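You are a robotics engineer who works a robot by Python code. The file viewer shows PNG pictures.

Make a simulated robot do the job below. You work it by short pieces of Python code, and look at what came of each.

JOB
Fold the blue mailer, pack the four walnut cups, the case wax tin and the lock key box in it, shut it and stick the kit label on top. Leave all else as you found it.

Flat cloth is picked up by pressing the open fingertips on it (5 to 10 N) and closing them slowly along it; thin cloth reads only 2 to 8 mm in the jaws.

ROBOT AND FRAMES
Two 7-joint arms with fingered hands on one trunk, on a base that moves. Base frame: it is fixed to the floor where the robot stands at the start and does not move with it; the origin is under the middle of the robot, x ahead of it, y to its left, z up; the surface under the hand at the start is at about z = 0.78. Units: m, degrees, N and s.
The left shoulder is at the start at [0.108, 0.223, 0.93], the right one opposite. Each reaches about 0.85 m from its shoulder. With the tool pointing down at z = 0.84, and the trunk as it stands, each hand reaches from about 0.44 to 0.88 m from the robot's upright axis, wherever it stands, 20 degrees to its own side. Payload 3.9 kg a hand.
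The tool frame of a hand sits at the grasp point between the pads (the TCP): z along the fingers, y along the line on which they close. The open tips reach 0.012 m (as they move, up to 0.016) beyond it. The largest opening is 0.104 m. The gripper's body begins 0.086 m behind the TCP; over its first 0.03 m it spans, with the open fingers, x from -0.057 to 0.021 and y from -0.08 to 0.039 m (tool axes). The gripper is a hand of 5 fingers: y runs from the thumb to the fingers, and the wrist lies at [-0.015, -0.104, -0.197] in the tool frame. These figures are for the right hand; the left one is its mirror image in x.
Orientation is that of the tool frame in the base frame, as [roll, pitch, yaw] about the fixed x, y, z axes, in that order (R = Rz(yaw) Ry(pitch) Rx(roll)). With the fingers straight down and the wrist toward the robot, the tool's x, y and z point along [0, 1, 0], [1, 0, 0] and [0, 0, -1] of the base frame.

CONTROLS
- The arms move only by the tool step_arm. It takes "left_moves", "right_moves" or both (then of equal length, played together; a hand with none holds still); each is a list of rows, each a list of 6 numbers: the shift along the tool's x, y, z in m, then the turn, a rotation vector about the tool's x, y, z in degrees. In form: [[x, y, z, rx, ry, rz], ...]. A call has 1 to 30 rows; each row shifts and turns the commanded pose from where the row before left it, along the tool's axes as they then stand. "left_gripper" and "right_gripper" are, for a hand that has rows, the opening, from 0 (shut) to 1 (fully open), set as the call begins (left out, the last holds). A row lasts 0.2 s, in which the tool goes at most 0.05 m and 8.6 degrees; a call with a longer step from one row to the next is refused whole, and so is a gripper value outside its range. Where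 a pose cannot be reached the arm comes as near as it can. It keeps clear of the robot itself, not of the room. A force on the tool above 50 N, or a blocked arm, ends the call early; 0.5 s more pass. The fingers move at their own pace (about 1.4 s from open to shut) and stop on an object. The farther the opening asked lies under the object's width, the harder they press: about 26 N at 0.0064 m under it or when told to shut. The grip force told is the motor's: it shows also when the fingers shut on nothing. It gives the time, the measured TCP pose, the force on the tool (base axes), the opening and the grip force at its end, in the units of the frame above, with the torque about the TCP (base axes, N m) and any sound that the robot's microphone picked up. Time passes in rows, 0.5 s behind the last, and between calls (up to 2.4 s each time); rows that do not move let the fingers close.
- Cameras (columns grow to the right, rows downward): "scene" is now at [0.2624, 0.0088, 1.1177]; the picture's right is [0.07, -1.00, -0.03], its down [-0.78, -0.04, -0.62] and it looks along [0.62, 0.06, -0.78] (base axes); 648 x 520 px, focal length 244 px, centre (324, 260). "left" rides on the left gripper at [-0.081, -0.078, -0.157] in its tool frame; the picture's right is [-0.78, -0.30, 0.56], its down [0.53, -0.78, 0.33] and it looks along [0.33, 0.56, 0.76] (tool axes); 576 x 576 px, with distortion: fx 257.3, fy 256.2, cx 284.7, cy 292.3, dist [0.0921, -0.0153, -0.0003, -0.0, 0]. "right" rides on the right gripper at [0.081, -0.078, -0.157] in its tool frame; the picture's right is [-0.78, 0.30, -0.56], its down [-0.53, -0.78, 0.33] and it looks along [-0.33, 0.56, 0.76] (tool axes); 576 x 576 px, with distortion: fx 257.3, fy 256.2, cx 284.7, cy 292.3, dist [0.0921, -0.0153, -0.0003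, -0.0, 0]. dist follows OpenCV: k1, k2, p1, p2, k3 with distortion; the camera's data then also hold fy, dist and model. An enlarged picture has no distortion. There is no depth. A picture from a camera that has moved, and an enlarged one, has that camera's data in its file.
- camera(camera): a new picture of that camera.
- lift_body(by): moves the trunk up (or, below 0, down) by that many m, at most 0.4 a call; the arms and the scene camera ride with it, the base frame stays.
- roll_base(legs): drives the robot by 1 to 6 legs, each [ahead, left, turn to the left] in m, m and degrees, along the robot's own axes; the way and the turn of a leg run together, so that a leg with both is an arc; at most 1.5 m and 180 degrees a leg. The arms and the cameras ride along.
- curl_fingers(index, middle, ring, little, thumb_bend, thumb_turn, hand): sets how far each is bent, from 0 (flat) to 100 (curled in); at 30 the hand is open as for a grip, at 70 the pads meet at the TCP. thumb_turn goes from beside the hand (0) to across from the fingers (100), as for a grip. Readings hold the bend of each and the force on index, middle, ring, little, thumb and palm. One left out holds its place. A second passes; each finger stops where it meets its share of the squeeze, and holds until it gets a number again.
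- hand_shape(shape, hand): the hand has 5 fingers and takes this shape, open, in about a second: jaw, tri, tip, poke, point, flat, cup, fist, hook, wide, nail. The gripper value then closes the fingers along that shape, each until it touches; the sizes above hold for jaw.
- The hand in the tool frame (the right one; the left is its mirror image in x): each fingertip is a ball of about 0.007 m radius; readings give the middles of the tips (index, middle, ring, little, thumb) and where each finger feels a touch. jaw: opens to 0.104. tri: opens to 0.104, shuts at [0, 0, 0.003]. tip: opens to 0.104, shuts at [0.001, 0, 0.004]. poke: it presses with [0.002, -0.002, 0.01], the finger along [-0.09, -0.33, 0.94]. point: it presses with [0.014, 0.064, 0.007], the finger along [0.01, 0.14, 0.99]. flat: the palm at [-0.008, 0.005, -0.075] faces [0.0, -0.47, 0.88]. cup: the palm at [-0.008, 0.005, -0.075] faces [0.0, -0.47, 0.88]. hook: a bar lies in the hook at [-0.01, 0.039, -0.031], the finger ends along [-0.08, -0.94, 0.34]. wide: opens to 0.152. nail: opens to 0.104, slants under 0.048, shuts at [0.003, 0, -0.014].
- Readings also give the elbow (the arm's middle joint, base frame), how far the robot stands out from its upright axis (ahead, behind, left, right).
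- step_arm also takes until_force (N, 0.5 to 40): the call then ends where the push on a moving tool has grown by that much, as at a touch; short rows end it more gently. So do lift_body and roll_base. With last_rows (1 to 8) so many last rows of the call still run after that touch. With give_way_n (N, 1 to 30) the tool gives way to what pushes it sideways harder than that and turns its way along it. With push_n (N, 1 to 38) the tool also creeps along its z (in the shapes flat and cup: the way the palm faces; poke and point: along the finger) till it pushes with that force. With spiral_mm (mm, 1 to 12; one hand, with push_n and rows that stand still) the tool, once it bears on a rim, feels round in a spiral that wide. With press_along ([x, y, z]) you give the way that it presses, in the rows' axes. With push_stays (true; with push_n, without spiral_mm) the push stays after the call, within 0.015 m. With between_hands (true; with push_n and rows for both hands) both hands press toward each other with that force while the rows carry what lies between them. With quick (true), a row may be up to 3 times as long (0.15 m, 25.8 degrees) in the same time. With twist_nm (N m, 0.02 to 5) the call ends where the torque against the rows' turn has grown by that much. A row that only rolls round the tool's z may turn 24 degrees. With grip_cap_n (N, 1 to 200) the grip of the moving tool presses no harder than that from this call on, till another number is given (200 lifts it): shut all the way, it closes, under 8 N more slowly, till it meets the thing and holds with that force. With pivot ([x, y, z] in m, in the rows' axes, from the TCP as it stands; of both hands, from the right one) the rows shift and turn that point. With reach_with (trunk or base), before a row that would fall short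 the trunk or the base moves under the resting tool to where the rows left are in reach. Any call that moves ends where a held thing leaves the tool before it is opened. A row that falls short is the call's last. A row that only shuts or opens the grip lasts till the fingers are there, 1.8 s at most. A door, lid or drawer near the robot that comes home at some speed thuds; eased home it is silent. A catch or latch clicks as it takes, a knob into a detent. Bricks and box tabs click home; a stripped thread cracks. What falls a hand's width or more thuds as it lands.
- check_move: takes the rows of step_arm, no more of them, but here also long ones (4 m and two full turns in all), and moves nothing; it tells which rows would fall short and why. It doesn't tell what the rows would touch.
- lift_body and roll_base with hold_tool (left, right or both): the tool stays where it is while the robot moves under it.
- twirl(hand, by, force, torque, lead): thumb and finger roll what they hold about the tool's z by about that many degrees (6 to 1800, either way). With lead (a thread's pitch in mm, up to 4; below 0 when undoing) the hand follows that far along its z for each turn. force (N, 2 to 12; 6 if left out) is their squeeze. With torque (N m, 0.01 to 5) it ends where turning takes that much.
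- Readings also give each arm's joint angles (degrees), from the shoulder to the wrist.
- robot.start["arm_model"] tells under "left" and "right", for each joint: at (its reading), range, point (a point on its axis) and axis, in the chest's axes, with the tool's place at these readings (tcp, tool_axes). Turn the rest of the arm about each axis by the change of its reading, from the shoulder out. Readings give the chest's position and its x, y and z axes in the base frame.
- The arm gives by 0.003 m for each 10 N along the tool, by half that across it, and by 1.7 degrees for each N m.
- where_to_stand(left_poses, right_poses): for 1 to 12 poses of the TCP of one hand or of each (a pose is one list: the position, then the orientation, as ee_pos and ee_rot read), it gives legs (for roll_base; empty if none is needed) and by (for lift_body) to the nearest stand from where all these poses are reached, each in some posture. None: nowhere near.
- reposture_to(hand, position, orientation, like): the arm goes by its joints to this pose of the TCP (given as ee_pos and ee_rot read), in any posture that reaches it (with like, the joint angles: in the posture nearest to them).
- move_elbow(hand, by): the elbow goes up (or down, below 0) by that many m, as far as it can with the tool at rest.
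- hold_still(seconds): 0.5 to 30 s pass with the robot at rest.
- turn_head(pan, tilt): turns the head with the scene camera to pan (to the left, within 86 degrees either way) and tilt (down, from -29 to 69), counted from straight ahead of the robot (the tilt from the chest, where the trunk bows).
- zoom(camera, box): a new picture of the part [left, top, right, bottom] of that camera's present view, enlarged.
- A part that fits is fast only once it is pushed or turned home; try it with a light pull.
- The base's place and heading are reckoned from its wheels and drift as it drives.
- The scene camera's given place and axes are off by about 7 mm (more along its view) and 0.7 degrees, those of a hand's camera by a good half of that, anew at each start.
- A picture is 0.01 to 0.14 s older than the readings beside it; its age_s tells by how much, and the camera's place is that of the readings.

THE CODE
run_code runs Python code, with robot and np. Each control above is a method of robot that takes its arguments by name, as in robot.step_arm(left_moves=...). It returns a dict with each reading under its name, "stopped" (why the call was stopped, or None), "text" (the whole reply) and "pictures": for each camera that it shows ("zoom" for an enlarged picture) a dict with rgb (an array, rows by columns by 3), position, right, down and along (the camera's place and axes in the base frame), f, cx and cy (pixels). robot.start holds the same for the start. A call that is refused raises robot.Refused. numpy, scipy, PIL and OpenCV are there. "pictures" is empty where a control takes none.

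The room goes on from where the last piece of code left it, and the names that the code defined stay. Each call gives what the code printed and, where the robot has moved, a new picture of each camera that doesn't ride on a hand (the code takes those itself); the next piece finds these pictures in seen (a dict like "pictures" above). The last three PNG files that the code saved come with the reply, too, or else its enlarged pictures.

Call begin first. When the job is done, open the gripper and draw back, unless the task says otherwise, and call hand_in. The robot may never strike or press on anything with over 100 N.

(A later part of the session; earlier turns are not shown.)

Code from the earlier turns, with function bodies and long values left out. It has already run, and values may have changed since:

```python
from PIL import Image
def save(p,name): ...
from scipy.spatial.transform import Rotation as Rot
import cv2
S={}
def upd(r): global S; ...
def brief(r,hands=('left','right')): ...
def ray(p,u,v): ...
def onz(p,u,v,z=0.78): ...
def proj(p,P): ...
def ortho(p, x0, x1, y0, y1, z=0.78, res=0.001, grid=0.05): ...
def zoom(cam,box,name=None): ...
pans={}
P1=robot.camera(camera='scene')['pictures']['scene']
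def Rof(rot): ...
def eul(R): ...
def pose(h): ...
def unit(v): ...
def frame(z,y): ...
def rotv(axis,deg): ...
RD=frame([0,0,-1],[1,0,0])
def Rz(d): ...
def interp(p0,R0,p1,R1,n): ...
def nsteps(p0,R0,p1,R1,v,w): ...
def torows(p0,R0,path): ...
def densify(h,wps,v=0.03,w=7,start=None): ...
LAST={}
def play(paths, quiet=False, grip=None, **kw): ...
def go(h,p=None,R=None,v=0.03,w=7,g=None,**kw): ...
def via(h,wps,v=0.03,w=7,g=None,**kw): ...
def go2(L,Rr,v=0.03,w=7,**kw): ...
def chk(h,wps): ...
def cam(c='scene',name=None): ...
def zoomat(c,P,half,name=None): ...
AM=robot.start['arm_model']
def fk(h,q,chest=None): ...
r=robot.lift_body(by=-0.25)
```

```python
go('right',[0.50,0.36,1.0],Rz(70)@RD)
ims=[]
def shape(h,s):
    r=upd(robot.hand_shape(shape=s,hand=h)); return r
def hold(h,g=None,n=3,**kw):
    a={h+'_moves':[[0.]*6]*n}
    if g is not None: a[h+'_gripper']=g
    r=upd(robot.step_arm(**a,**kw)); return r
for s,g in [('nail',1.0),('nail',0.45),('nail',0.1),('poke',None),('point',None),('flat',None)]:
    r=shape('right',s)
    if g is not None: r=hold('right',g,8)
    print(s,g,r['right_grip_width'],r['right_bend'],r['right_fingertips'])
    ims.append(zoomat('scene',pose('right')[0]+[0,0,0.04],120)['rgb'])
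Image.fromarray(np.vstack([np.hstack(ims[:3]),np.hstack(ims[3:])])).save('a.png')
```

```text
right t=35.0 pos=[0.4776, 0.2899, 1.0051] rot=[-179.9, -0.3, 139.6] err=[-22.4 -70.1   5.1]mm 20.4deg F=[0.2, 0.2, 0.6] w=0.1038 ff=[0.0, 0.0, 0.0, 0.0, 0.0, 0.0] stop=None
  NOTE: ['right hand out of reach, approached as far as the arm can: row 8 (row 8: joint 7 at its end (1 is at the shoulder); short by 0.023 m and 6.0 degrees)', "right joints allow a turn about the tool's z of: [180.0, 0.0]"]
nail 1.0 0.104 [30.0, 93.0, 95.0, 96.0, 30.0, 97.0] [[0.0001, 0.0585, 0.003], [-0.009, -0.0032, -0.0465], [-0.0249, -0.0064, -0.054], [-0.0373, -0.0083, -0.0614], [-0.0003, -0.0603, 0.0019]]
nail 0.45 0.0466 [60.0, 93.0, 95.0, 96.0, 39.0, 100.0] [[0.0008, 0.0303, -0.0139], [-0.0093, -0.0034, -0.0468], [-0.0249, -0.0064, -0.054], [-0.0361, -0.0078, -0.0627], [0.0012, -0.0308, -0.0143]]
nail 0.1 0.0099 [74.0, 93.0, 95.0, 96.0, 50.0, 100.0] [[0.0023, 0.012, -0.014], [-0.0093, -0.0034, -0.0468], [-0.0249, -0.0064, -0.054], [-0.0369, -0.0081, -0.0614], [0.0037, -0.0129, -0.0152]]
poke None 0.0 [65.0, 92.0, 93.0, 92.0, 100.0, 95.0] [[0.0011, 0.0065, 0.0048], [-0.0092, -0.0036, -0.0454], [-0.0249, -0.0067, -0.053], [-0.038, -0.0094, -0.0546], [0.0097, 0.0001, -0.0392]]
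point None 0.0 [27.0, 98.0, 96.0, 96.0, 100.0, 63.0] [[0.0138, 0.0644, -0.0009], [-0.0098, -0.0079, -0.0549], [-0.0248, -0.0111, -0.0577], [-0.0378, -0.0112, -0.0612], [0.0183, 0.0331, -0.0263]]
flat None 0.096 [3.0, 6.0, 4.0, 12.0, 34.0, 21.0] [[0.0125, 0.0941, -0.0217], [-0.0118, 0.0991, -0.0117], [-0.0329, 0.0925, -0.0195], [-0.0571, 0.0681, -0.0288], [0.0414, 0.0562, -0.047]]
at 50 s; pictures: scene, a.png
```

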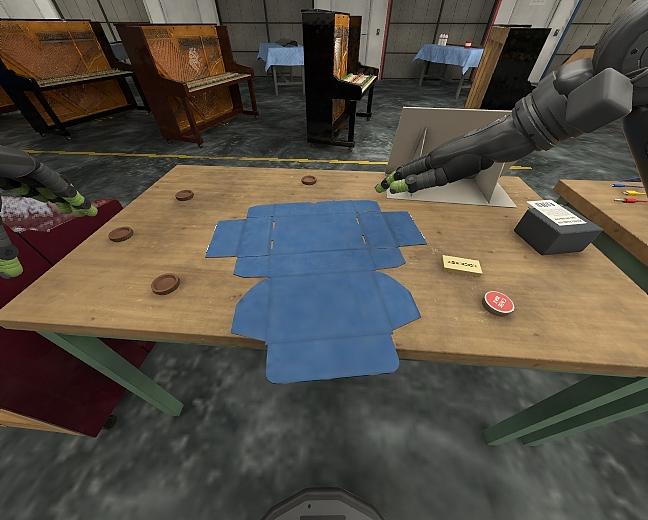

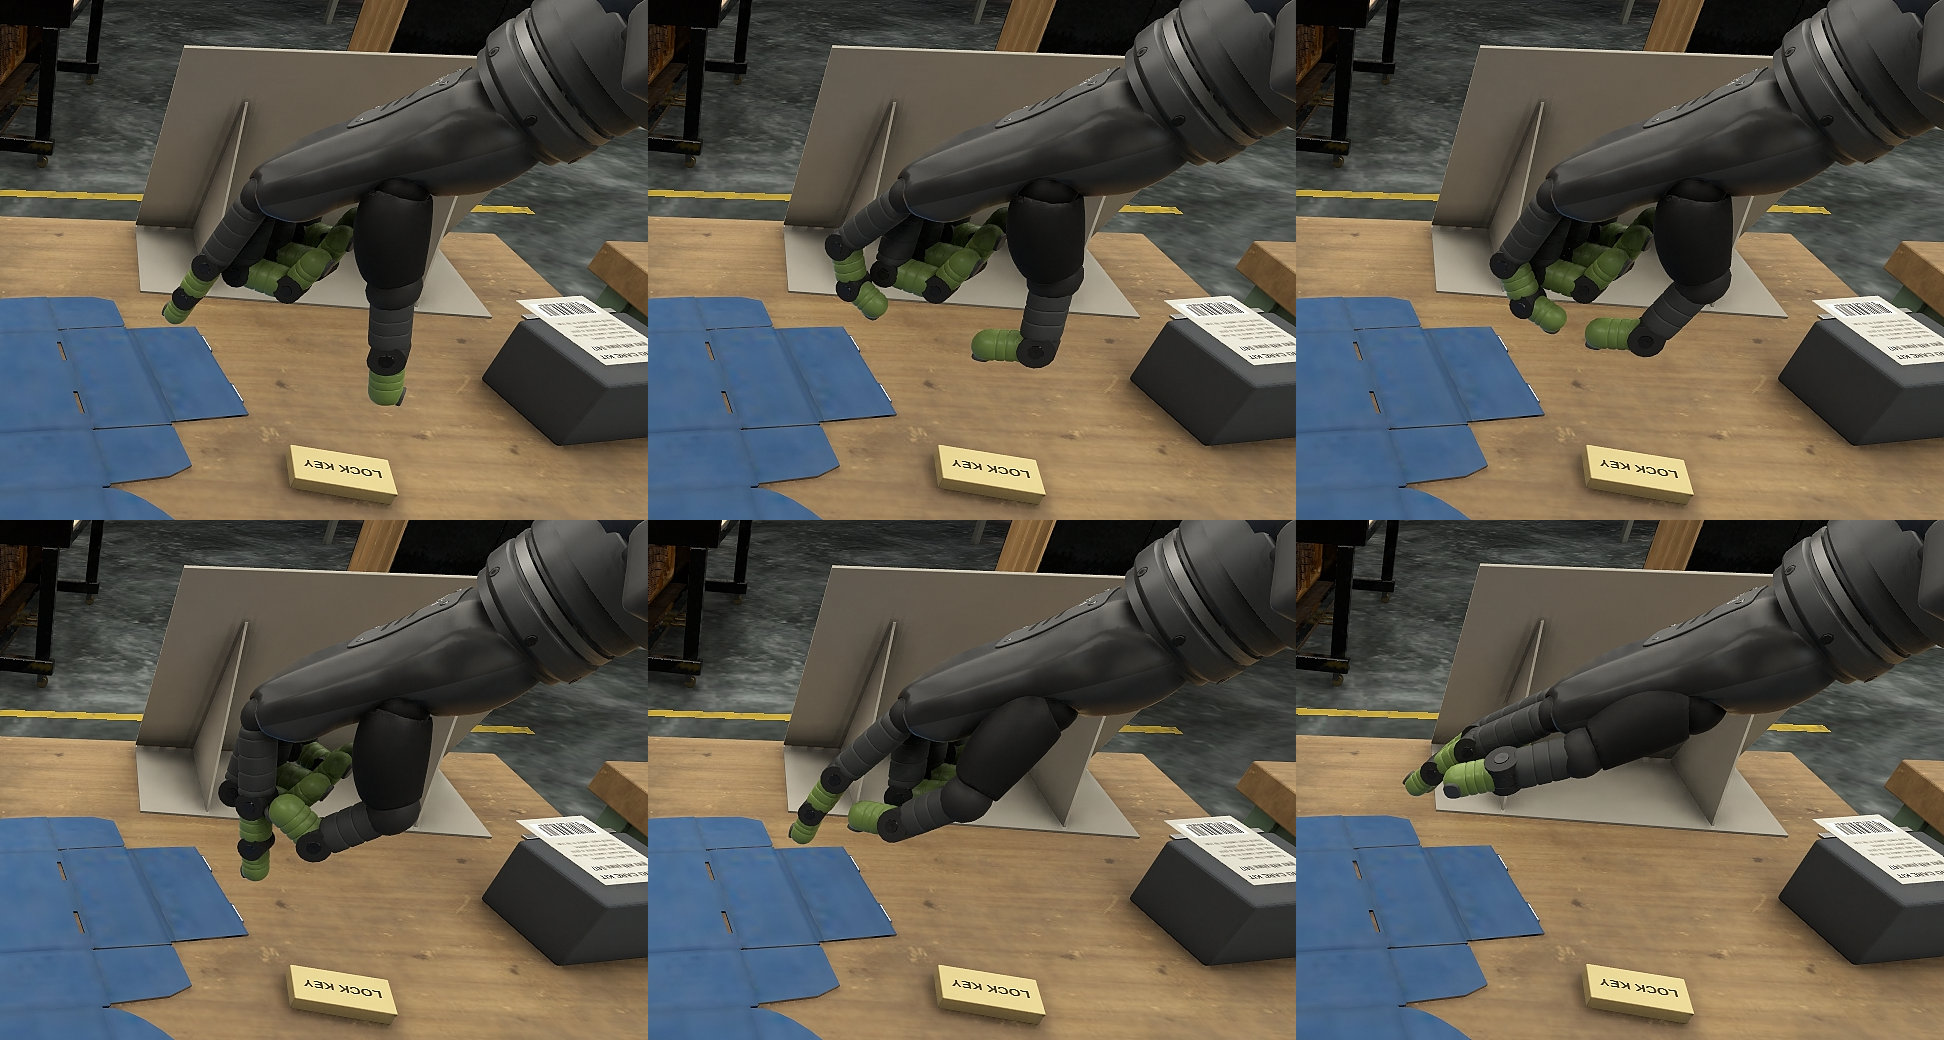

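```python
from scipy.optimize import least_squares
def ik(h,p,R,q0=None,chest=None,wmid=0.002,margin=3):
    m=AM[h]; rg=np.array(m['range']); lo=rg[:,0]+margin; hi=rg[:,1]-margin
    q0=np.clip(np.array(S[h+'_joint angles'] if q0 is None else q0,float),lo+.01,hi-.01); mid=(lo+hi)/2; half=(hi-lo)/2
    def f(q):
        pp,RR,_,_=fk(h,q,chest)
        return np.r_[(pp-p),0.2*Rot.from_matrix(RR@R.T).as_rotvec(),wmid*((q-mid)/half)**3]
    s=least_squares(f,q0,bounds=(lo,hi),x_scale=50,max_nfev=60)
    pp,RR,pts,_=fk(h,s.x,chest)
    return s.x,np.linalg.norm(pp-p),np.degrees(Rot.from_matrix(RR@R.T).magnitude()),pts
shape('right','jaw')
go('right',[0.45,0.22,1.0],Rz(20)@RD)
r=upd(robot.lift_body(by=0.13)); print(r['chest position'],r['chest axes'],r['right_joint angles'],r['left_joint angles'],r['trunk travel left (down, up)'])
for h,yaws in (('right',[-30,0,30,60,90,120]),('left',[30,0,-30,-60,-90,-120])):
    for yaw in yaws:
        q,e,ea,pts=ik(h,np.array([0.48,0.46+(0.1 if h=='left' else -0.1),0.80]),Rz(yaw)@RD)
        print(h,yaw,np.round(q),round(e,4),round(ea,1),np.round(pts[3],2))
```

```text
right t=52.4 pos=[0.4473, 0.2189, 0.999] rot=[179.8, -0.1, 109.7] err=[-2.7 -1.1 -1. ]mm 0.4deg F=[-0.3, -0.3, -0.3] w=0.1008 ff=[0.0, 0.0, 0.0, 0.0, 0.0, 0.1] stop=None
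  NOTE: ["right joints allow a turn about the tool's z of: [160.0, -20.0]"]
[-0.0426, 0.4619, 1.1394] [[0.9975, 0.0004, -0.07], [-0.0004, 1.0, -0.0002], [0.07, 0.0003, 0.9975]] [90.2, 53.1, -48.1, 106.4, -100.9, 95.8, -152.2] [80.6, 56.1, -27.2, 108.3, 69.3, -113.1, 33.1] [-0.256, 0.136]
right -30 [  93.   22. -114.   98. -130.   81.  -61.] 0.0 0.0 [0.31 0.13 1.12]
right 0 [  85.   33. -104.  104. -141.   67.  -93.] 0.0 0.0 [0.27 0.07 1.09]
right 30 [  83.   40. -101.  102. -130.   46. -132.] 0.0 0.0 [0.25 0.04 1.08]
right 60 [ 110.   28. -142.   96.  -90.    8. -169.] 0.0055 4.1 [0.28 0.1  1.2 ]
right 90 [ 110.   27. -144.  100. -115.    1. -169.] 0.0255 19.2 [0.28 0.1  1.2 ]
right 120 [  97.   21. -144.   63. -161.  -57. -137.] 0.0227 25.6 [0.3  0.13 1.14]
left 30 [ 81.  25. -99.  98.  41. -90. 110.] 0.0 0.0 [0.29 0.8  1.06]
left 0 [ 68.  34. -82. 104.  32. -76.  74.] 0.0 0.0 [0.25 0.85 1.01]
left -30 [ 60.  38. -70. 101.  45. -60.  33.] 0.0 0.0 [0.22 0.87 0.99]
left -60 [ 60.  37. -65.  91.  73. -57. -15.] 0.0 0.0 [0.22 0.87 0.99]
left -90 [ 64.  32. -66.  76.  94. -68. -57.] 0.0 0.0 [0.25 0.84 1.  ]
left -120 [ 73.  23. -75.  58. 107. -84. -90.] 0.0 0.0 [0.28 0.79 1.03]
at 55 s; pictures: scene
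```

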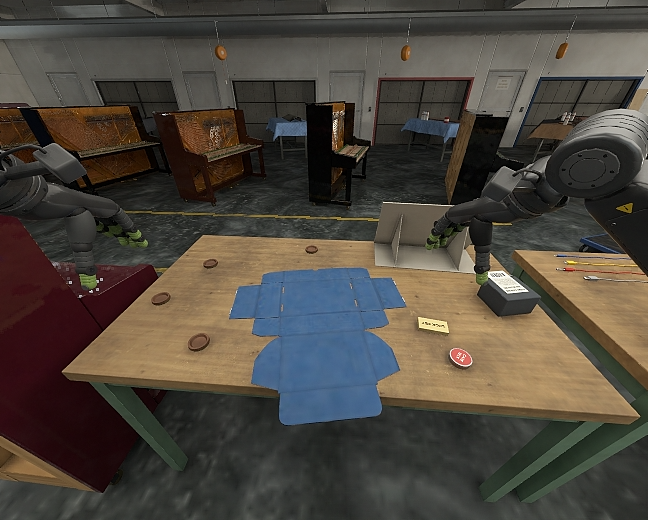

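```python
def repo(h,p,R,q0=None):
    q,e,ea,pts=ik(h,np.array(p,float),R,q0)
    print('ik',np.round(q),round(e,4),round(ea,1))
    r=upd(robot.reposture_to(hand=h,position=[float(a) for a in p],orientation=[float(a) for a in eul(R)],like=[float(a) for a in q]))
    print(h,r[h+'_ee_pos'],r[h+'_ee_rot'],r[h+'_joint angles'],r['stopped'])
    return r
QN=[65,36,-70,100,45,-70,40]
repo('right',[0.42,0.20,1.05],Rz(30)@RD,QN)
repo('left',[0.42,0.72,1.05],Rz(-30)@RD,QN)
upd(robot.turn_head(pan=0,tilt=45))
```

```text
ik [ 97.  69. -72. 115.  89. -73.  17.] 0.0 0.0
Traceback (most recent call last):
  File "code10", line 9, in <module>
    repo('right',[0.42,0.20,1.05],Rz(30)@RD,QN)
    ~~~~^^^^^^^^^^^^^^^^^^^^^^^^^^^^^^^^^^^^^^^
  File "code10", line 5, in repo
    r=upd(robot.reposture_to(hand=h,position=[float(a) for a in p],orientation=[float(a) for a in eul(R)],like=[float(a) for a in q]))
          ~~~~~~~~~~~~~~~~~~^^^^^^^^^^^^^^^^^^^^^^^^^^^^^^^^^^^^^^^^^^^^^^^^^^^^^^^^^^^^^^^^^^^^^^^^^^^^^^^^^^^^^^^^^^^^^^^^^^^^^^^^^
Refused: it found no way there; nothing moved
at 55 s; pictures: scene
```

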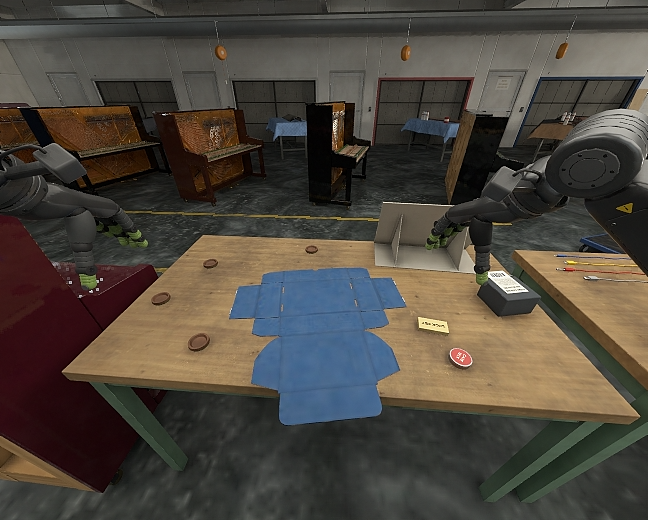

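```python
q=np.array(S['right_joint angles']); print(q)
q1=np.array([75,45,-70,95,-100,25,-140.])
p,R,pts,_=fk('right',q1); print(p,eul(R))
def repoq(h,q):
    p,R,pts,_=fk(h,q)
    r=upd(robot.reposture_to(hand=h,position=[float(a) for a in p],orientation=[float(a) for a in eul(R)],like=[float(a) for a in q]))
    print(h,r[h+'_ee_pos'],r[h+'_ee_rot'],r[h+'_joint angles'],r['stopped']); return r
for qq in ([75,45,-70,95,-100,25,-140.],[75,45,-70,95,40,-25,30.]):
    print(np.round(fk('right',qq)[0],3),np.round(eul(fk('right',qq)[1])))
repoq('right',q1)
repoq('right',[75,45,-70,95,40,-25,30.])
```

```text
[  90.2   53.1  -48.1  106.4 -100.9   95.8 -152.2]
[0.55941394 0.40183581 1.01707368] [150.3190627  -40.41569523 122.48713416]
[0.559 0.402 1.017] [150. -40. 122.]
[0.619 0.343 1.015] [140.   8. 123.]
right [0.5593, 0.4018, 1.0161] [150.7, -40.4, 122.4] [73.4, 44.9, -67.6, 95.6, -100.6, 26.4, -140.5] None
right [0.6185, 0.343, 1.0141] [139.6, 7.8, 123.5] [73.5, 45.0, -68.0, 95.7, 40.2, -25.7, 28.8] None
at 60 s; pictures: scene
```

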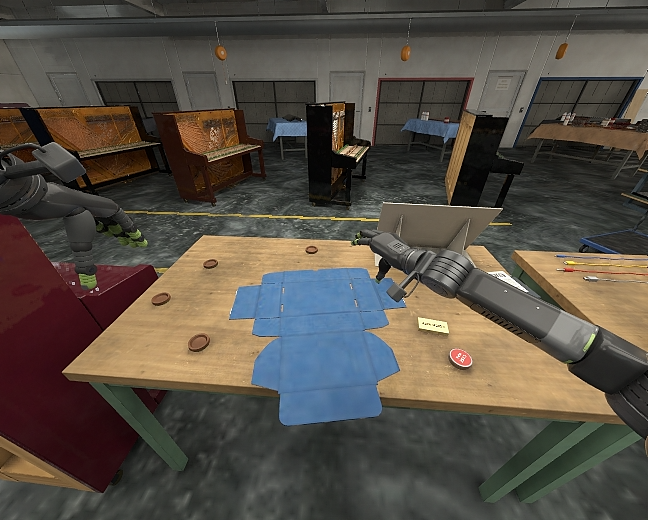

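```python
go2(([0.45,0.72,0.90],Rz(-30)@RD),([0.46,0.21,0.90],Rz(30)@RD))
shape('right','poke');shape('left','poke')
def tipw(h,i=0):
    p,R=pose(h); return p+R@np.array(S[h+'_fingertips'][i])
def touch(h,d,dist,f=2.0,step=0.004,**kw):
    p,R=pose(h); d=unit(d); n=int(np.ceil(dist/step))
    return play({h:[(p+d*dist*k/n,R) for k in range(1,n+1)]},until_force=f,**kw)
go2(([0.45,0.72,0.82],None),([0.46,0.21,0.82],None))
for h in ('right','left'):
    touch(h,[0,0,-1],0.05,2.0,0.002)
    print(h,tipw(h),S[h+'_joint angles'])
    print(LAST['r']['text'])
upd(robot.turn_head(pan=0,tilt=45))
Pt=cam()
z1=zoomat('scene',tipw('right'),54,'z1.png'); print(proj(z1,tipw('right')))
z2=zoomat('scene',tipw('left'),54,'z2.png'); print(proj(z2,tipw('left')))
```

```text
left t=62.7 pos=[0.4466, 0.7213, 0.9021] rot=[-179.9, -0.2, 60.0] err=[-3.4  1.3  2.1]mm 0.2deg F=[-0.1, 0.9, -0.7] w=0.104 ff=[0.1, 0.0, 0.0, 0.1, 0.0, 0.1] stop=None
right t=62.7 pos=[0.4599, 0.2096, 0.9005] rot=[179.9, 0.0, 119.7] err=[-0.1 -0.4  0.5]mm 0.3deg F=[-0.8, 0.5, 0.3] w=0.1008 ff=[0.1, 0.1, 0.0, 0.0, 0.0, 0.0] stop=None
  NOTE: ["left joints allow a turn about the tool's z of: [180.0, -150.0]", "right joints allow a turn about the tool's z of: [150.0, -180.0]"]
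left t=67.5 pos=[0.4484, 0.7187, 0.8186] rot=[-179.9, -0.2, 60.2] err=[-1.6 -1.3 -1.4]mm 0.0deg F=[0.2, 0.7, 0.2] w=0.0 ff=[0.0, 0.1, 0.0, 0.0, 0.0, 0.1] stop=None
right t=67.5 pos=[0.4598, 0.2112, 0.8194] rot=[-179.8, 0.0, 119.8] err=[-0.2  1.2 -0.6]mm 0.3deg F=[-0.4, 0.0, -1.0] w=0.0 ff=[0.0, 0.1, 0.0, 0.0, 0.1, 0.0] stop=None
  NOTE: ["left joints allow a turn about the tool's z of: [180.0, -150.0]", "right joints allow a turn about the tool's z of: [150.0, -180.0]"]
right t=71.4 pos=[0.4601, 0.2112, 0.7914] rot=[-179.8, 0.0, 119.8] err=[ 0.3  0.  22. ]mm 0.0deg F=[0.0, 0.5, -0.4] w=0.0 ff=[0.1, 0.0, 0.0, 0.1, 0.0, 0.1] stop=stopped in row 17 (right hand): the force on the tool changed by as much as was asked; the commanded pose now lies on the row's line, as far along as the tool got
  NOTE: ["right joints allow a turn about the tool's z of: [160.0, -170.0]", "stopped in row 17 (right hand): the force on the tool changed by as much as was asked; the commanded pose now lies on the row's line, as far along as the tool got"]
right [0.45737675 0.21332801 0.78980455] [66.6, 61.8, -82.2, 104.4, 61.0, -41.9, 20.3]
t: 71.4
left_ee_pos: [0.4485, 0.7188, 0.8187]
left_ee_rot: [-179.9, -0.2, 60.2]
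left_wrist_force: [0.2, -0.3, 0.0]
left_torque: [-0.01, 0.03, 0.02]
left_grip_width: 0.0
left_finger_force: 0.1
left_shape: poke
left_bend: [71.0, 93.0, 95.0, 96.0, 100.0, 100.0]
left_finger forces: [0.1, 0.0, 0.0, 0.0, 0.0, 0.0]
left_fingertips: [[-0.0019, 0.0012, 0.0036], [0.0085, -0.0047, -0.0475], [0.0245, -0.006, -0.0556], [0.0366, -0.0083, -0.0619], [-0.0057, -0.0028, -0.0412]]
left_joint angles: [39.9, 58.4, -43.3, 108.7, 59.4, -58.8, 9.4]
left_elbow: [0.1155, 0.9589, 0.9979]
right_ee_pos: [0.4601, 0.2112, 0.7914]
right_ee_rot: [-179.8, 0.0, 119.8]
right_wrist_force: [0.0, 0.5, -0.4]
right_torque: [0.04, 0.01, 0.03]
right_grip_width: 0.0
right_finger_force: 0.0
right_shape: poke
right_bend: [71.0, 93.0, 95.0, 96.0, 100.0, 100.0]
right_finger forces: [0.1, 0.0, 0.0, 0.1, 0.0, 0.1]
right_fingertips: [[0.0032, -0.0013, 0.0016], [-0.0084, -0.0037, -0.0468], [-0.0253, -0.0073, -0.055], [-0.0378, -0.009, -0.0621], [0.0055, -0.0037, -0.0412]]
right_joint angles: [66.6, 61.8, -82.2, 104.4, 61.0, -41.9, 20.3]
right_elbow: [0.1518, -0.0406, 1.0615]
right joints allow a turn about the tool's z of: [160.0, -170.0]
trunk travel left (down, up): [-0.254, 0.137]
robot x, y, heading: [-0.0329, 0.4582, 0.1]
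stands out: [0.547, 0.392, 0.574, 0.573]
chest position: [-0.0425, 0.4604, 1.1387]
chest axes: [[0.9976, 0.0004, -0.0698], [-0.0004, 1.0, 0.0], [0.0698, 0.0, 0.9976]]
head pan, tilt: [0.1, 29.9]
stopped in row 17 (right hand): the force on the tool changed by as much as was asked; the commanded pose now lies on the row's line, as far along as the tool got
left t=75.2 pos=[0.449, 0.7194, 0.7908] rot=[-179.9, -0.2, 60.2] err=[ 0.5  0.6 22.1]mm 0.0deg F=[-0.5, -0.8, 0.4] w=0.0 ff=[0.7, 0.1, 0.1, 0.0, 0.0, 0.1] stop=stopped in row 16 (left hand): the force on the tool changed by as much as was asked; the commanded pose now lies on the row's line, as far along as the tool got
  NOTE: ["left joints allow a turn about the tool's z of: [180.0, -90.0]", "stopped in row 16 (left hand): the force on the tool changed by as much as was asked; the commanded pose now lies on the row's line, as far along as the tool got"]
left [0.44758567 0.7181518  0.78679479] [37.5, 57.2, -44.3, 106.5, 57.2, -55.6, 8.6]
t: 75.2
left_ee_pos: [0.449, 0.7194, 0.7908]
left_ee_rot: [-179.9, -0.2, 60.2]
left_wrist_force: [-0.5, -0.8, 0.4]
left_torque: [-0.01, 0.02, 0.01]
left_grip_width: 0.0
left_finger_force: 0.1
left_shape: poke
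left_bend: [71.0, 93.0, 95.0, 96.0, 100.0, 100.0]
left_finger forces: [0.7, 0.1, 0.1, 0.0, 0.0, 0.1]
left_fingertips: [[-0.0018, -0.0006, 0.004], [0.0085, -0.0047, -0.0475], [0.0245, -0.006, -0.0556], [0.0366, -0.0083, -0.0619], [-0.0057, -0.0028, -0.0412]]
left_touch: [[-0.0045, 0.0036, 0.011], -, -, -, -]
left_joint angles: [37.5, 57.2, -44.3, 106.5, 57.2, -55.6, 8.6]
left_elbow: [0.1111, 0.9515, 0.9891]
right_ee_pos: [0.4601, 0.2113, 0.7916]
right_ee_rot: [-179.8, 0.0, 119.8]
right_wrist_force: [0.3, -0.1, 0.2]
right_torque: [-0.01, -0.03, 0.01]
right_grip_width: 0.0
right_finger_force: 0.2
right_shape: poke
right_bend: [71.0, 93.0, 95.0, 96.0, 100.0, 100.0]
right_finger forces: [0.0, 0.0, 0.1, 0.0, 0.1, 0.0]
right_fingertips: [[0.003, -0.0026, 0.002], [-0.0084, -0.0037, -0.0468], [-0.0253, -0.0073, -0.055], [-0.0378, -0.009, -0.0621], [0.0055, -0.0037, -0.0412]]
right_joint angles: [66.6, 61.8, -82.2, 104.4, 61.0, -41.9, 20.3]
right_elbow: [0.1511, -0.0402, 1.0602]
left joints allow a turn about the tool's z of: [180.0, -90.0]
trunk travel left (down, up): [-0.254, 0.137]
robot x, y, heading: [-0.0329, 0.4582, 0.1]
stands out: [0.547, 0.392, 0.57, 0.573]
chest position: [-0.0427, 0.4603, 1.1387]
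chest axes: [[0.9976, 0.0004, -0.0697], [-0.0004, 1.0, 0.0001], [0.0697, -0.0001, 0.9976]]
head pan, tilt: [0.1, 29.9]
stopped in row 16 (left hand): the force on the tool changed by as much as was asked; the commanded pose now lies on the row's line, as far along as the tool got
[[325.27607388 264.57399357]]
[[327.73797495 263.72359067]]
at 76 s; pictures: scene, z1.png, z2.png
```

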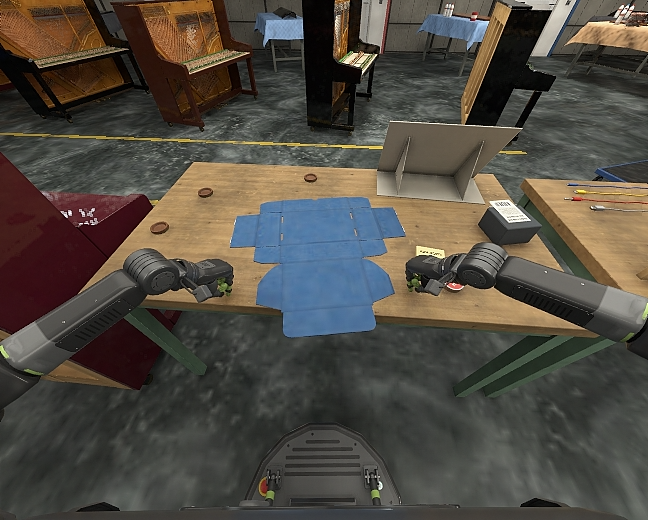

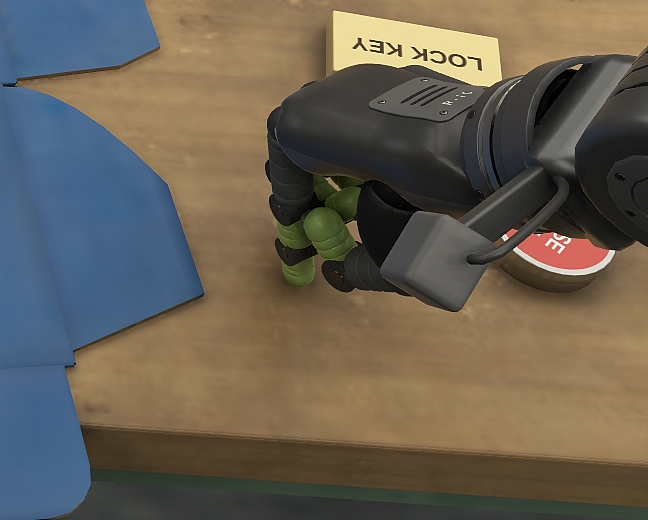

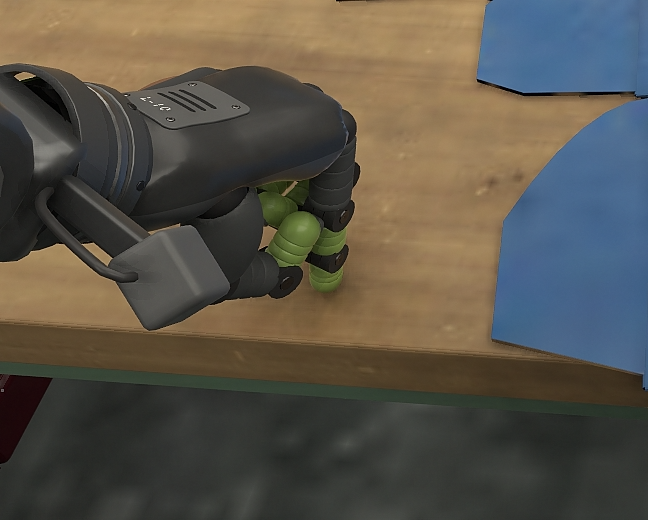

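```python
def findtip(z,P):
    u,v=proj(z,P)[0]; im=z['rgb'].astype(int)
    hsv=cv2.cvtColor(z['rgb'],cv2.COLOR_RGB2HSV)
    m=((hsv[...,0]>30)&(hsv[...,0]<55)&(hsv[...,1]>90)&(hsv[...,2]>35)).astype(np.uint8)
    m=cv2.morphologyEx(m,cv2.MORPH_OPEN,np.ones((3,3),np.uint8))
    n,lab,st,ce=cv2.connectedComponentsWithStats(m)
    c=[i for i in range(1,n) if st[i,4]>150 and np.hypot(*(ce[i]-[u,v]))<70]
    i=max(c,key=lambda i:st[i,1]+st[i,3])
    d=(P-z['position'])@z['along']; rad=0.0068*z['f']/d
    ys,xs=np.nonzero(lab==i); yb=ys.max()+0.5
    sel=ys>yb-rad*1.1
    return np.array([xs[sel].mean(),yb-rad]),rad
CAL=[];crops=[]
pts=[([0.45,0.72,0.82],[0.46,0.21,0.82]),([0.45,0.56,0.82],[0.46,0.36,0.82]),([0.58,0.60,0.82],[0.58,0.32,0.82]),([0.56,0.72,0.86],[0.56,0.20,0.86]),([0.52,0.58,0.95],[0.52,0.34,0.95]),([0.40,0.62,0.92],[0.40,0.30,0.92])]
for a,b in pts:
    go2((a,Rz(-45)@RD),(b,Rz(45)@RD),quiet=True)
    upd(robot.hold_still(seconds=0.5))
    for h in ('left','right'):
        P=tipw(h); z=zoomat('scene',P,54); uv,rad=findtip(z,P)
        CAL.append((z,P,uv)); im=z['rgb'].copy(); cv2.circle(im,tuple(np.round(uv).astype(int)),int(rad),(255,0,0),1)
        cv2.drawMarker(im,tuple(np.round(proj(z,P)[0]).astype(int)),(255,255,0),0,8)
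        crops.append(im[160:360,224:424]); print(h,np.round(P,4),np.round(uv-proj(z,P)[0],1),S[h+'_fingertips'][0])
Image.fromarray(np.vstack([np.hstack(crops[0::2]),np.hstack(crops[1::2])])).save('a.png')
```

```text
NOTE: ["left joints allow a turn about the tool's z of: [160.0, -100.0]", "right joints allow a turn about the tool's z of: [170.0, -160.0]"]
left [0.447  0.7163 0.8189] [-7.2 12. ] [-0.004, 0.0014, 0.0024]
right [0.4593 0.2127 0.8158] [-24.7   6.7] [0.0023, -0.0004, 0.0034]
  NOTE: ["left joints allow a turn about the tool's z of: [180.0, -80.0]", "right joints allow a turn about the tool's z of: [150.0, -170.0]"]
left [0.4476 0.5539 0.8157] [-12.6   6. ] [-0.004, 0.0014, 0.0024]
right [0.457  0.3588 0.8164] [-17.2   7. ] [0.0023, -0.0004, 0.0034]
  NOTE: ["left joints allow a turn about the tool's z of: [50.0, -140.0]", "right joints allow a turn about the tool's z of: [140.0, -50.0]"]
left [0.5775 0.5994 0.8185] [-12.   14.7] [-0.004, 0.0014, 0.0024]
right [0.5778 0.3219 0.8171] [-20.9  11.6] [0.0023, -0.0004, 0.0034]
  NOTE: ["left joints allow a turn about the tool's z of: [60.0, -170.0]", "right joints allow a turn about the tool's z of: [180.0, -60.0]"]
left [0.559  0.7163 0.8585] [-5.8 15.1] [-0.004, 0.0014, 0.0024]
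right [0.558  0.2019 0.8563] [-29.4  11.2] [0.0023, -0.0004, 0.0034]
  NOTE: ["left joints allow a turn about the tool's z of: [100.0, -190.0]", "right joints allow a turn about the tool's z of: [180.0, -100.0]"]
left [0.5166 0.5751 0.9477] [-11.8  19.5] [-0.004, 0.0014, 0.0024]
right [0.5188 0.3417 0.9456] [-21.8  14.9] [0.0023, -0.0004, 0.0034]
  NOTE: ["left joints allow a turn about the tool's z of: [190.0, -140.0]", "right joints allow a turn about the tool's z of: [140.0, -190.0]"]
left [0.3993 0.6151 0.9191] [-7.4 17.9] [-0.004, 0.0014, 0.0024]
right [0.3976 0.301  0.9155] [-26.2  10.2] [0.0023, -0.0004, 0.0034]
at 90 s; pictures: scene, a.png
```

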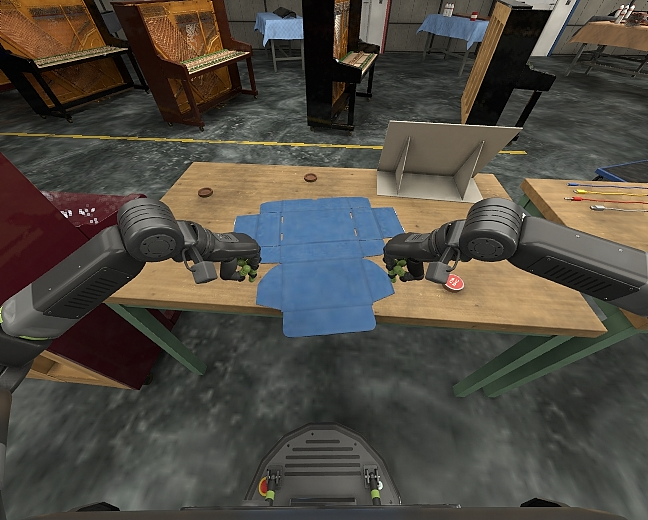

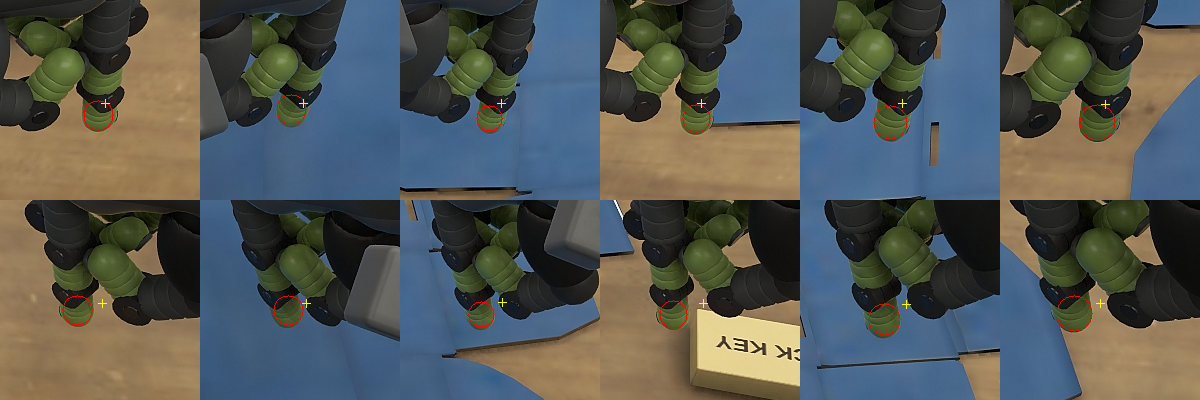

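```python
def fix(p,x):
    A=np.stack([p['right'],p['down'],p['along']],1); U,_,Vt=np.linalg.svd(A); A=U@Vt
    B=A@Rot.from_rotvec(x[3:6]).as_matrix(); q=dict(p)
    q['position']=np.array(p['position'])+A@x[:3]; q['right'],q['down'],q['along']=B[:,0],B[:,1],B[:,2]; return q
def res(x):
    o=[]
    for k,(z,P,uv) in enumerate(CAL):
        o+=list((proj(fix(z,x),P+(x[6:9] if k%2==0 else x[9:12]))[0]-uv)/1.5)
    return np.r_[o,x[:3]/[0.007,0.007,0.012],x[3:6]/0.012,x[6:]/0.0012]
s=least_squares(res,np.zeros(12)); XC={'scene':s.x[:6],'left':np.zeros(6),'right':np.zeros(6)}
print(np.round(s.x[:3]*1000,1),np.round(np.degrees(s.x[3:6]),2),np.round(s.x[6:]*1000,1),np.round(s.fun[:24]*1.5,1))
def cam(c='scene',name=None):
    p=fix(robot.camera(camera=c)['pictures'][c],XC[c])
    if name: save(p,name)
    return p
def zoom(c,box,name=None):
    p=fix(robot.zoom(camera=c,box=[int(round(b)) for b in box])['pictures']['zoom'],XC[c])
    if name: save(p,name)
    return p
go2(([0.42,0.80,0.92],Rz(-45)@RD),([0.42,0.10,0.92],Rz(45)@RD),quiet=True)
def mosaic(x0,x1,y0,y1,z=0.783,res=0.0005,half=60,grid=0.05,step=0.2):
    nx=max(1,int(np.ceil((x1-x0)/step))); ny=max(1,int(np.ceil((y1-y0)/step)))
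    xs=np.arange(x1,x0,-res); ys=np.arange(y1,y0,-res); X,Y=np.meshgrid(xs,ys,indexing='ij')
    out=None; best=np.full(X.shape,1e9)
    for i in range(nx):
        for j in range(ny):
            c=[x0+(i+.5)*(x1-x0)/nx,y0+(j+.5)*(y1-y0)/ny,z]; zz=zoomat('scene',c,half)
            im=ortho(zz,x0,x1,y0,y1,z,res,grid); d=np.maximum(abs(X-c[0]),abs(Y-c[1]))
            if out is None: out=im
            m=d<best; out[m]=im[m]; best[m]=d[m]
    return out
Image.fromarray(mosaic(0.30,0.93,0.16,0.81,res=0.0005,half=70)).save('o.png')
```

```text
[  1.2  -6.1 -13.9] [-0.06  0.5   0.26] [ 0.1  0.7 -0.4 -0.1 -0.7  0.2] [ 1.7  0.4 -2.3 -0.5  0.6  4.2 -1.3  0.8  0.1 -1.4  1.  -1.  -1.9  0.6
  2.4 -0.4 -0.1 -0.5 -0.3  1.3  0.  -3.   0.2 -0.4]
  NOTE: ["left joints allow a turn about the tool's z of: [160.0, -170.0]", "right joints allow a turn about the tool's z of: [180.0, -150.0]"]
at 93 s; pictures: scene, o.png
```

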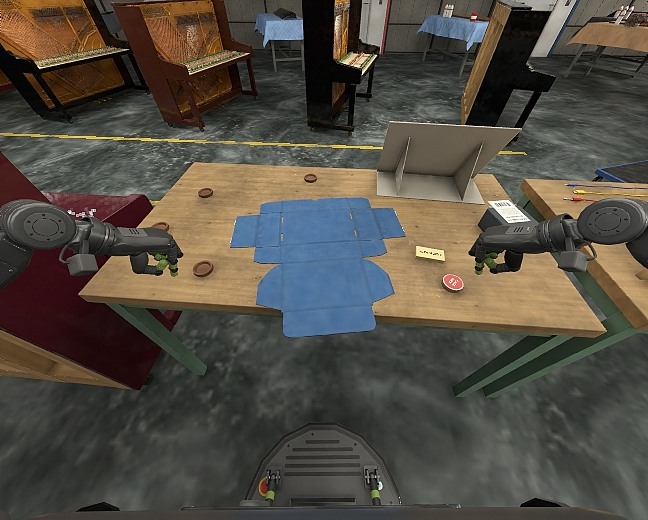

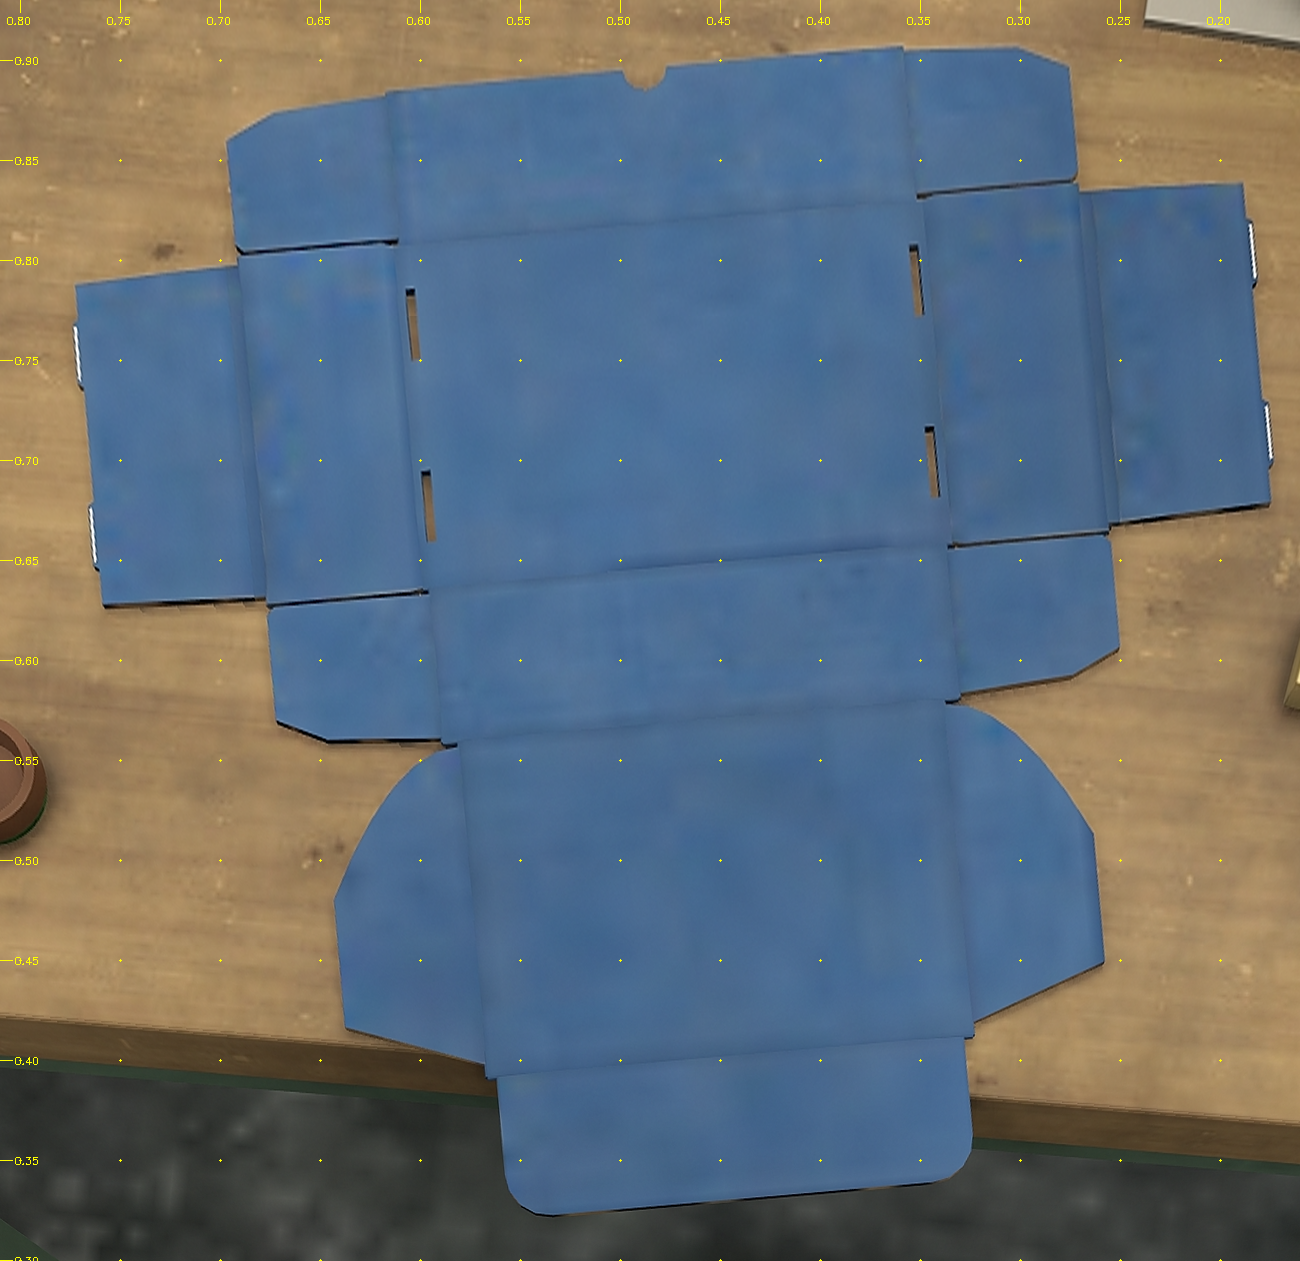

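```python
def nn(r):
    pass
_play=play
def play(paths,quiet=False,grip=None,**kw):
    n=max(len(v) for v in paths.values())
    rows={}
    for h,pa in paths.items():
        rr=torows(*pose(h),pa); rows[h]=rr+[[0.]*6]*(n-len(rr))
    r=None; extra=[]
    for i in range(0,n,30):
        a={h+'_moves':rr[i:i+30] for h,rr in rows.items()}
        if grip and i==0: a.update({h+'_gripper':g for h,g in grip.items()})
        r=upd(robot.step_arm(**a,**kw)); LAST['r']=r
        extra+=[l for l in r['text'].split('\n') if l and not l.startswith(('t:','left_','right_','trunk travel','robot x','stands out','chest ','head pan','left joints allow','right joints allow'))]
        if r['stopped']: break
    if not quiet or r['stopped'] or extra:
        for h,pa in paths.items():
            p,R=pose(h); e=p-pa[-1][0]; ea=np.degrees(Rot.from_matrix(R.T@pa[-1][1]).magnitude())
            print(f"{h} t={r['t']} pos={r[h+'_ee_pos']} err={np.round(e*1000,1)}mm {ea:.1f}deg F={r[h+'_wrist_force']} w={r[h+'_grip_width']} ff={r[h+'_finger forces']} touch={r.get(h+'_touch')}")
    if extra: print('  NOTE:',[e[:200] for e in extra])
    return r
def curl(h,**kw):
    r=upd(robot.curl_fingers(hand=h,**kw)); return r
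def wait(s=0.5): return upd(robot.hold_still(seconds=s))
shape('right','nail'); hold('right',0.45,8)
Rs=rotv([0,1,0],35)@Rz(90)@RD
go('right',[0.40,0.46,1.13],Rs)
print(S['right_fingertips'],S['right_bend'])
z=zoomat('scene',pose('right')[0]+[0,0,0.03],75,'z1.png'); print(z['along'],pose('right')[1][:,0],z['position'])
curl('right',index=10,middle=10,ring=10,little=10); wait(1)
print(S['right_fingertips'],S['right_bend'])
z=zoomat('scene',pose('right')[0]+[0,0,0.03],110,'z2.png')
curl('right',thumb_bend=39); wait(1)
print(S['right_fingertips'],S['right_bend'])
z=zoomat('scene',pose('right')[0]+[0,0,0.03],110,'z3.png')
```

```text
right t=99.7 pos=[0.4013, 0.4605, 1.1338] err=[1.3 0.5 3.8]mm 0.6deg F=[0.7, 0.5, 0.1] w=0.0454 ff=[0.0, 0.0, 0.0, 0.0, 0.0, 0.0] touch=None
[[0.0011, 0.0305, -0.0144], [-0.0084, -0.0037, -0.0468], [-0.0243, -0.0068, -0.0561], [-0.0358, -0.008, -0.0619], [0.0016, -0.0308, -0.0141]] [60.0, 93.0, 95.0, 96.0, 39.0, 100.0]
[ 0.65565478 -0.00939418 -0.75500236] [-0.81411428 -0.0014209   0.58070296] [0.07556895 0.46274179 1.35297076]
[[0.0086, 0.0845, -0.0123], [-0.0106, 0.0665, -0.0035], [-0.0294, 0.0552, -0.0081], [-0.0448, 0.0436, -0.022], [0.0016, -0.0308, -0.0141]] [11.0, 26.0, 34.0, 46.0, 39.0, 100.0]
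[[0.0088, 0.0849, -0.0119], [-0.0109, 0.0922, -0.0066], [-0.0312, 0.0863, -0.0124], [-0.0506, 0.0692, -0.0291], [-0.014, -0.0393, -0.0029]] [10.0, 10.0, 10.0, 10.0, 33.0, 100.0]
at 105 s; pictures: scene, z1.png, z2.png, z3.png
```

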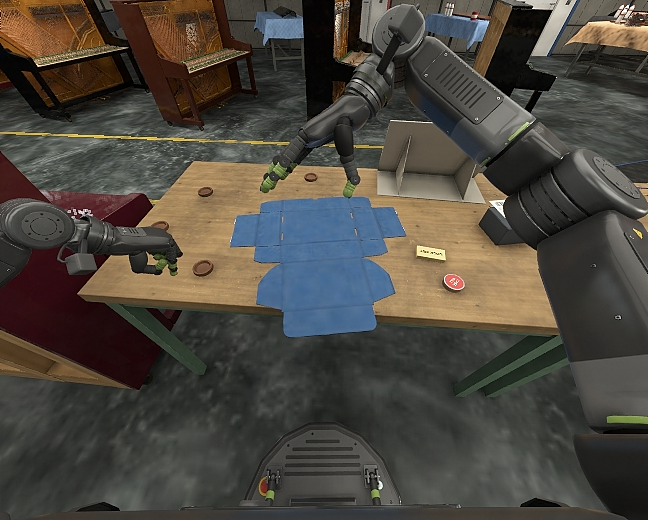

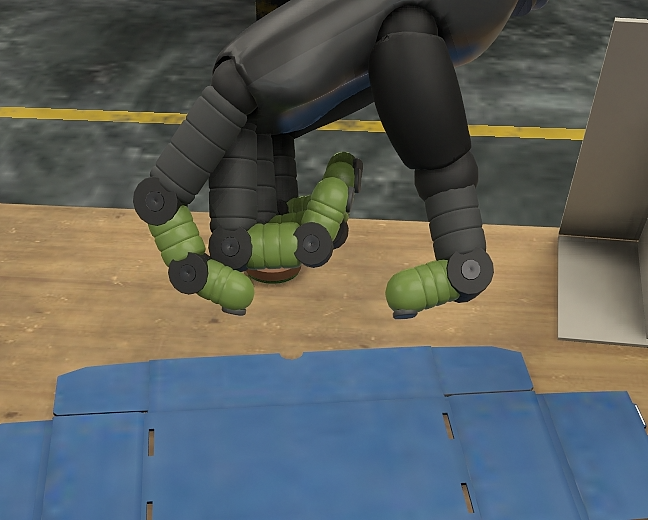

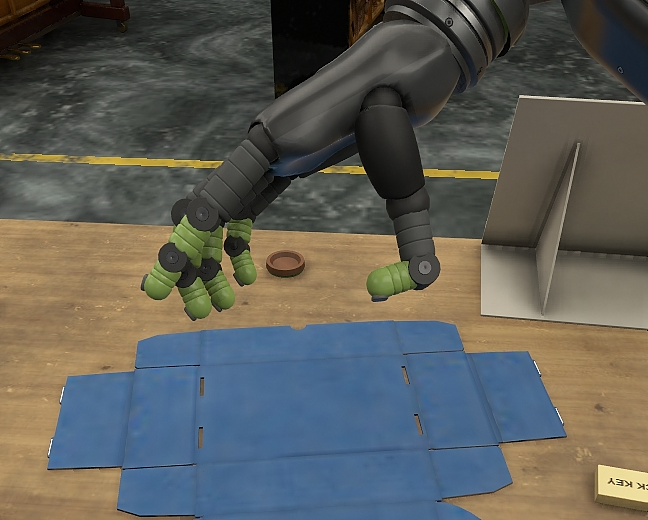

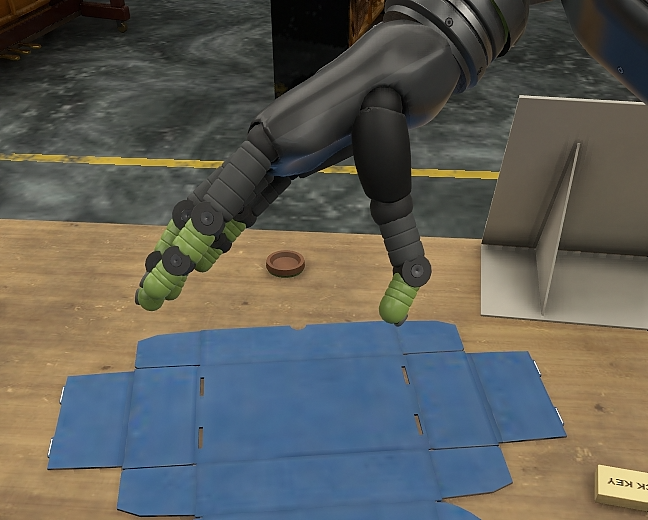

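```python
ZT=0.780
BL={'O':np.array([0.733,0.473,ZT]),'th':184.9}
def E():
    t=np.radians(BL['th']); e1=np.array([np.cos(t),np.sin(t),0]); e3=np.array([0,0,1.]); return e1,np.cross(e3,e1),e3
def W(a,b,c=0):
    e1,e2,e3=E(); return BL['O']+a*e1+b*e2+c*e3
def Wd(a,b,c=0):
    e1,e2,e3=E(); return a*e1+b*e2+c*e3
def Lc(P):
    e1,e2,e3=E(); d=np.array(P)-BL['O']; return np.array([d@e1,d@e2,d@e3])
def at(h,i,P,R): return np.array(P)-R@np.array(S[h+'_fingertips'][i])
def scoopshape(h):
    shape(h,'nail'); hold(h,0.45,8); curl(h,index=0,middle=0,ring=0,little=0); wait(1.5); print(S[h+'_fingertips'],S[h+'_bend'])
go('right',[0.45,0.2,0.95],Rz(90)@RD)
scoopshape('right')
print(W(0.27,0.189),W(0.27,0.1225))
Rl=Rz(-60)@RD
via('left',[(at('left',0,W(0.25,-0.07,0.10),Rl),Rl),(at('left',0,W(0.25,-0.07,0.022),Rl),Rl)])
Rr=frame([0,0,-1],Wd(0,-1)); Rr=Rr@rotv([1,0,0],-8)
print(Rr[:,2],Rr[:,1])
via('right',[(at('right',4,W(0.275,0.21,0.08),Rr),Rr),(at('right',4,W(0.275,0.21,0.025),Rr),Rr)])
hold('left',None,6,push_n=6,push_stays=True); print(S['left_ee_pos'],S['left_wrist_force'],S['left_finger forces'],tipw('left'))
touch('right',[0,0,-1],0.03,2.0,0.002); print(tipw('right',4))
zoomat('scene',W(0.275,0.18),60,'z1.png')
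cam('right','r.png')
```

```text
right t=108.5 pos=[0.4518, 0.2019, 0.9501] err=[1.8 1.9 0.1]mm 0.1deg F=[0.0, 0.2, 0.1] w=0.1244 ff=[0.0, 0.1, 0.0, 0.0, 0.0, 0.0] touch=None
[[0.011, 0.087, -0.018], [-0.01, 0.0674, -0.008], [-0.0305, 0.0588, -0.0124], [-0.0463, 0.0484, -0.0262], [0.0003, -0.0313, -0.0149]] [10.0, 26.0, 32.0, 42.0, 39.0, 100.0]
[0.48013057 0.26162817 0.78      ] [0.47445034 0.32788513 0.78      ]
left t=119.3 pos=[0.483, 0.5252, 0.8059] err=[2.3 0.6 1.5]mm 0.4deg F=[0.4, 0.6, 0.3] w=0.0 ff=[0.1, 0.0, 0.1, 0.0, 0.0, 0.1] touch=None
[-0.01188774  0.13866446 -0.99026807] [-0.08458565  0.98664893  0.1391731 ]
right t=121.2 pos=[0.4719, 0.2714, 0.7969] err=[-2.5 -1.9  2.3]mm 0.2deg F=[-0.1, 0.1, -0.4] w=0.1133 ff=[0.0, 0.1, 0.1, 0.1, 0.0, 0.0] touch=None
[0.4816, 0.5286, 0.7941] [0.1, 0.0, 3.0] [3.5, 0.0, 0.1, 0.0, 0.1, 0.0] [0.47934061 0.52751136 0.7906    ]
right t=125.5 pos=[0.4704, 0.2741, 0.7778] err=[-1.7  2.6 10.7]mm 0.1deg F=[-0.3, -0.1, 0.5] w=0.1133 ff=[0.0, 0.0, 0.1, 0.1, 0.4, 0.0] touch=[None, None, None, None, [-0.0024, -0.0341, -0.0072]]
  NOTE: ["stopped in row 10 (right hand): the force on the tool changed by as much as was asked; the commanded pose now lies on the row's line, as far along as the tool got"]
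[0.47298171 0.24114875 0.78825658]
at 125 s; pictures: scene, z1.png, r.png
```

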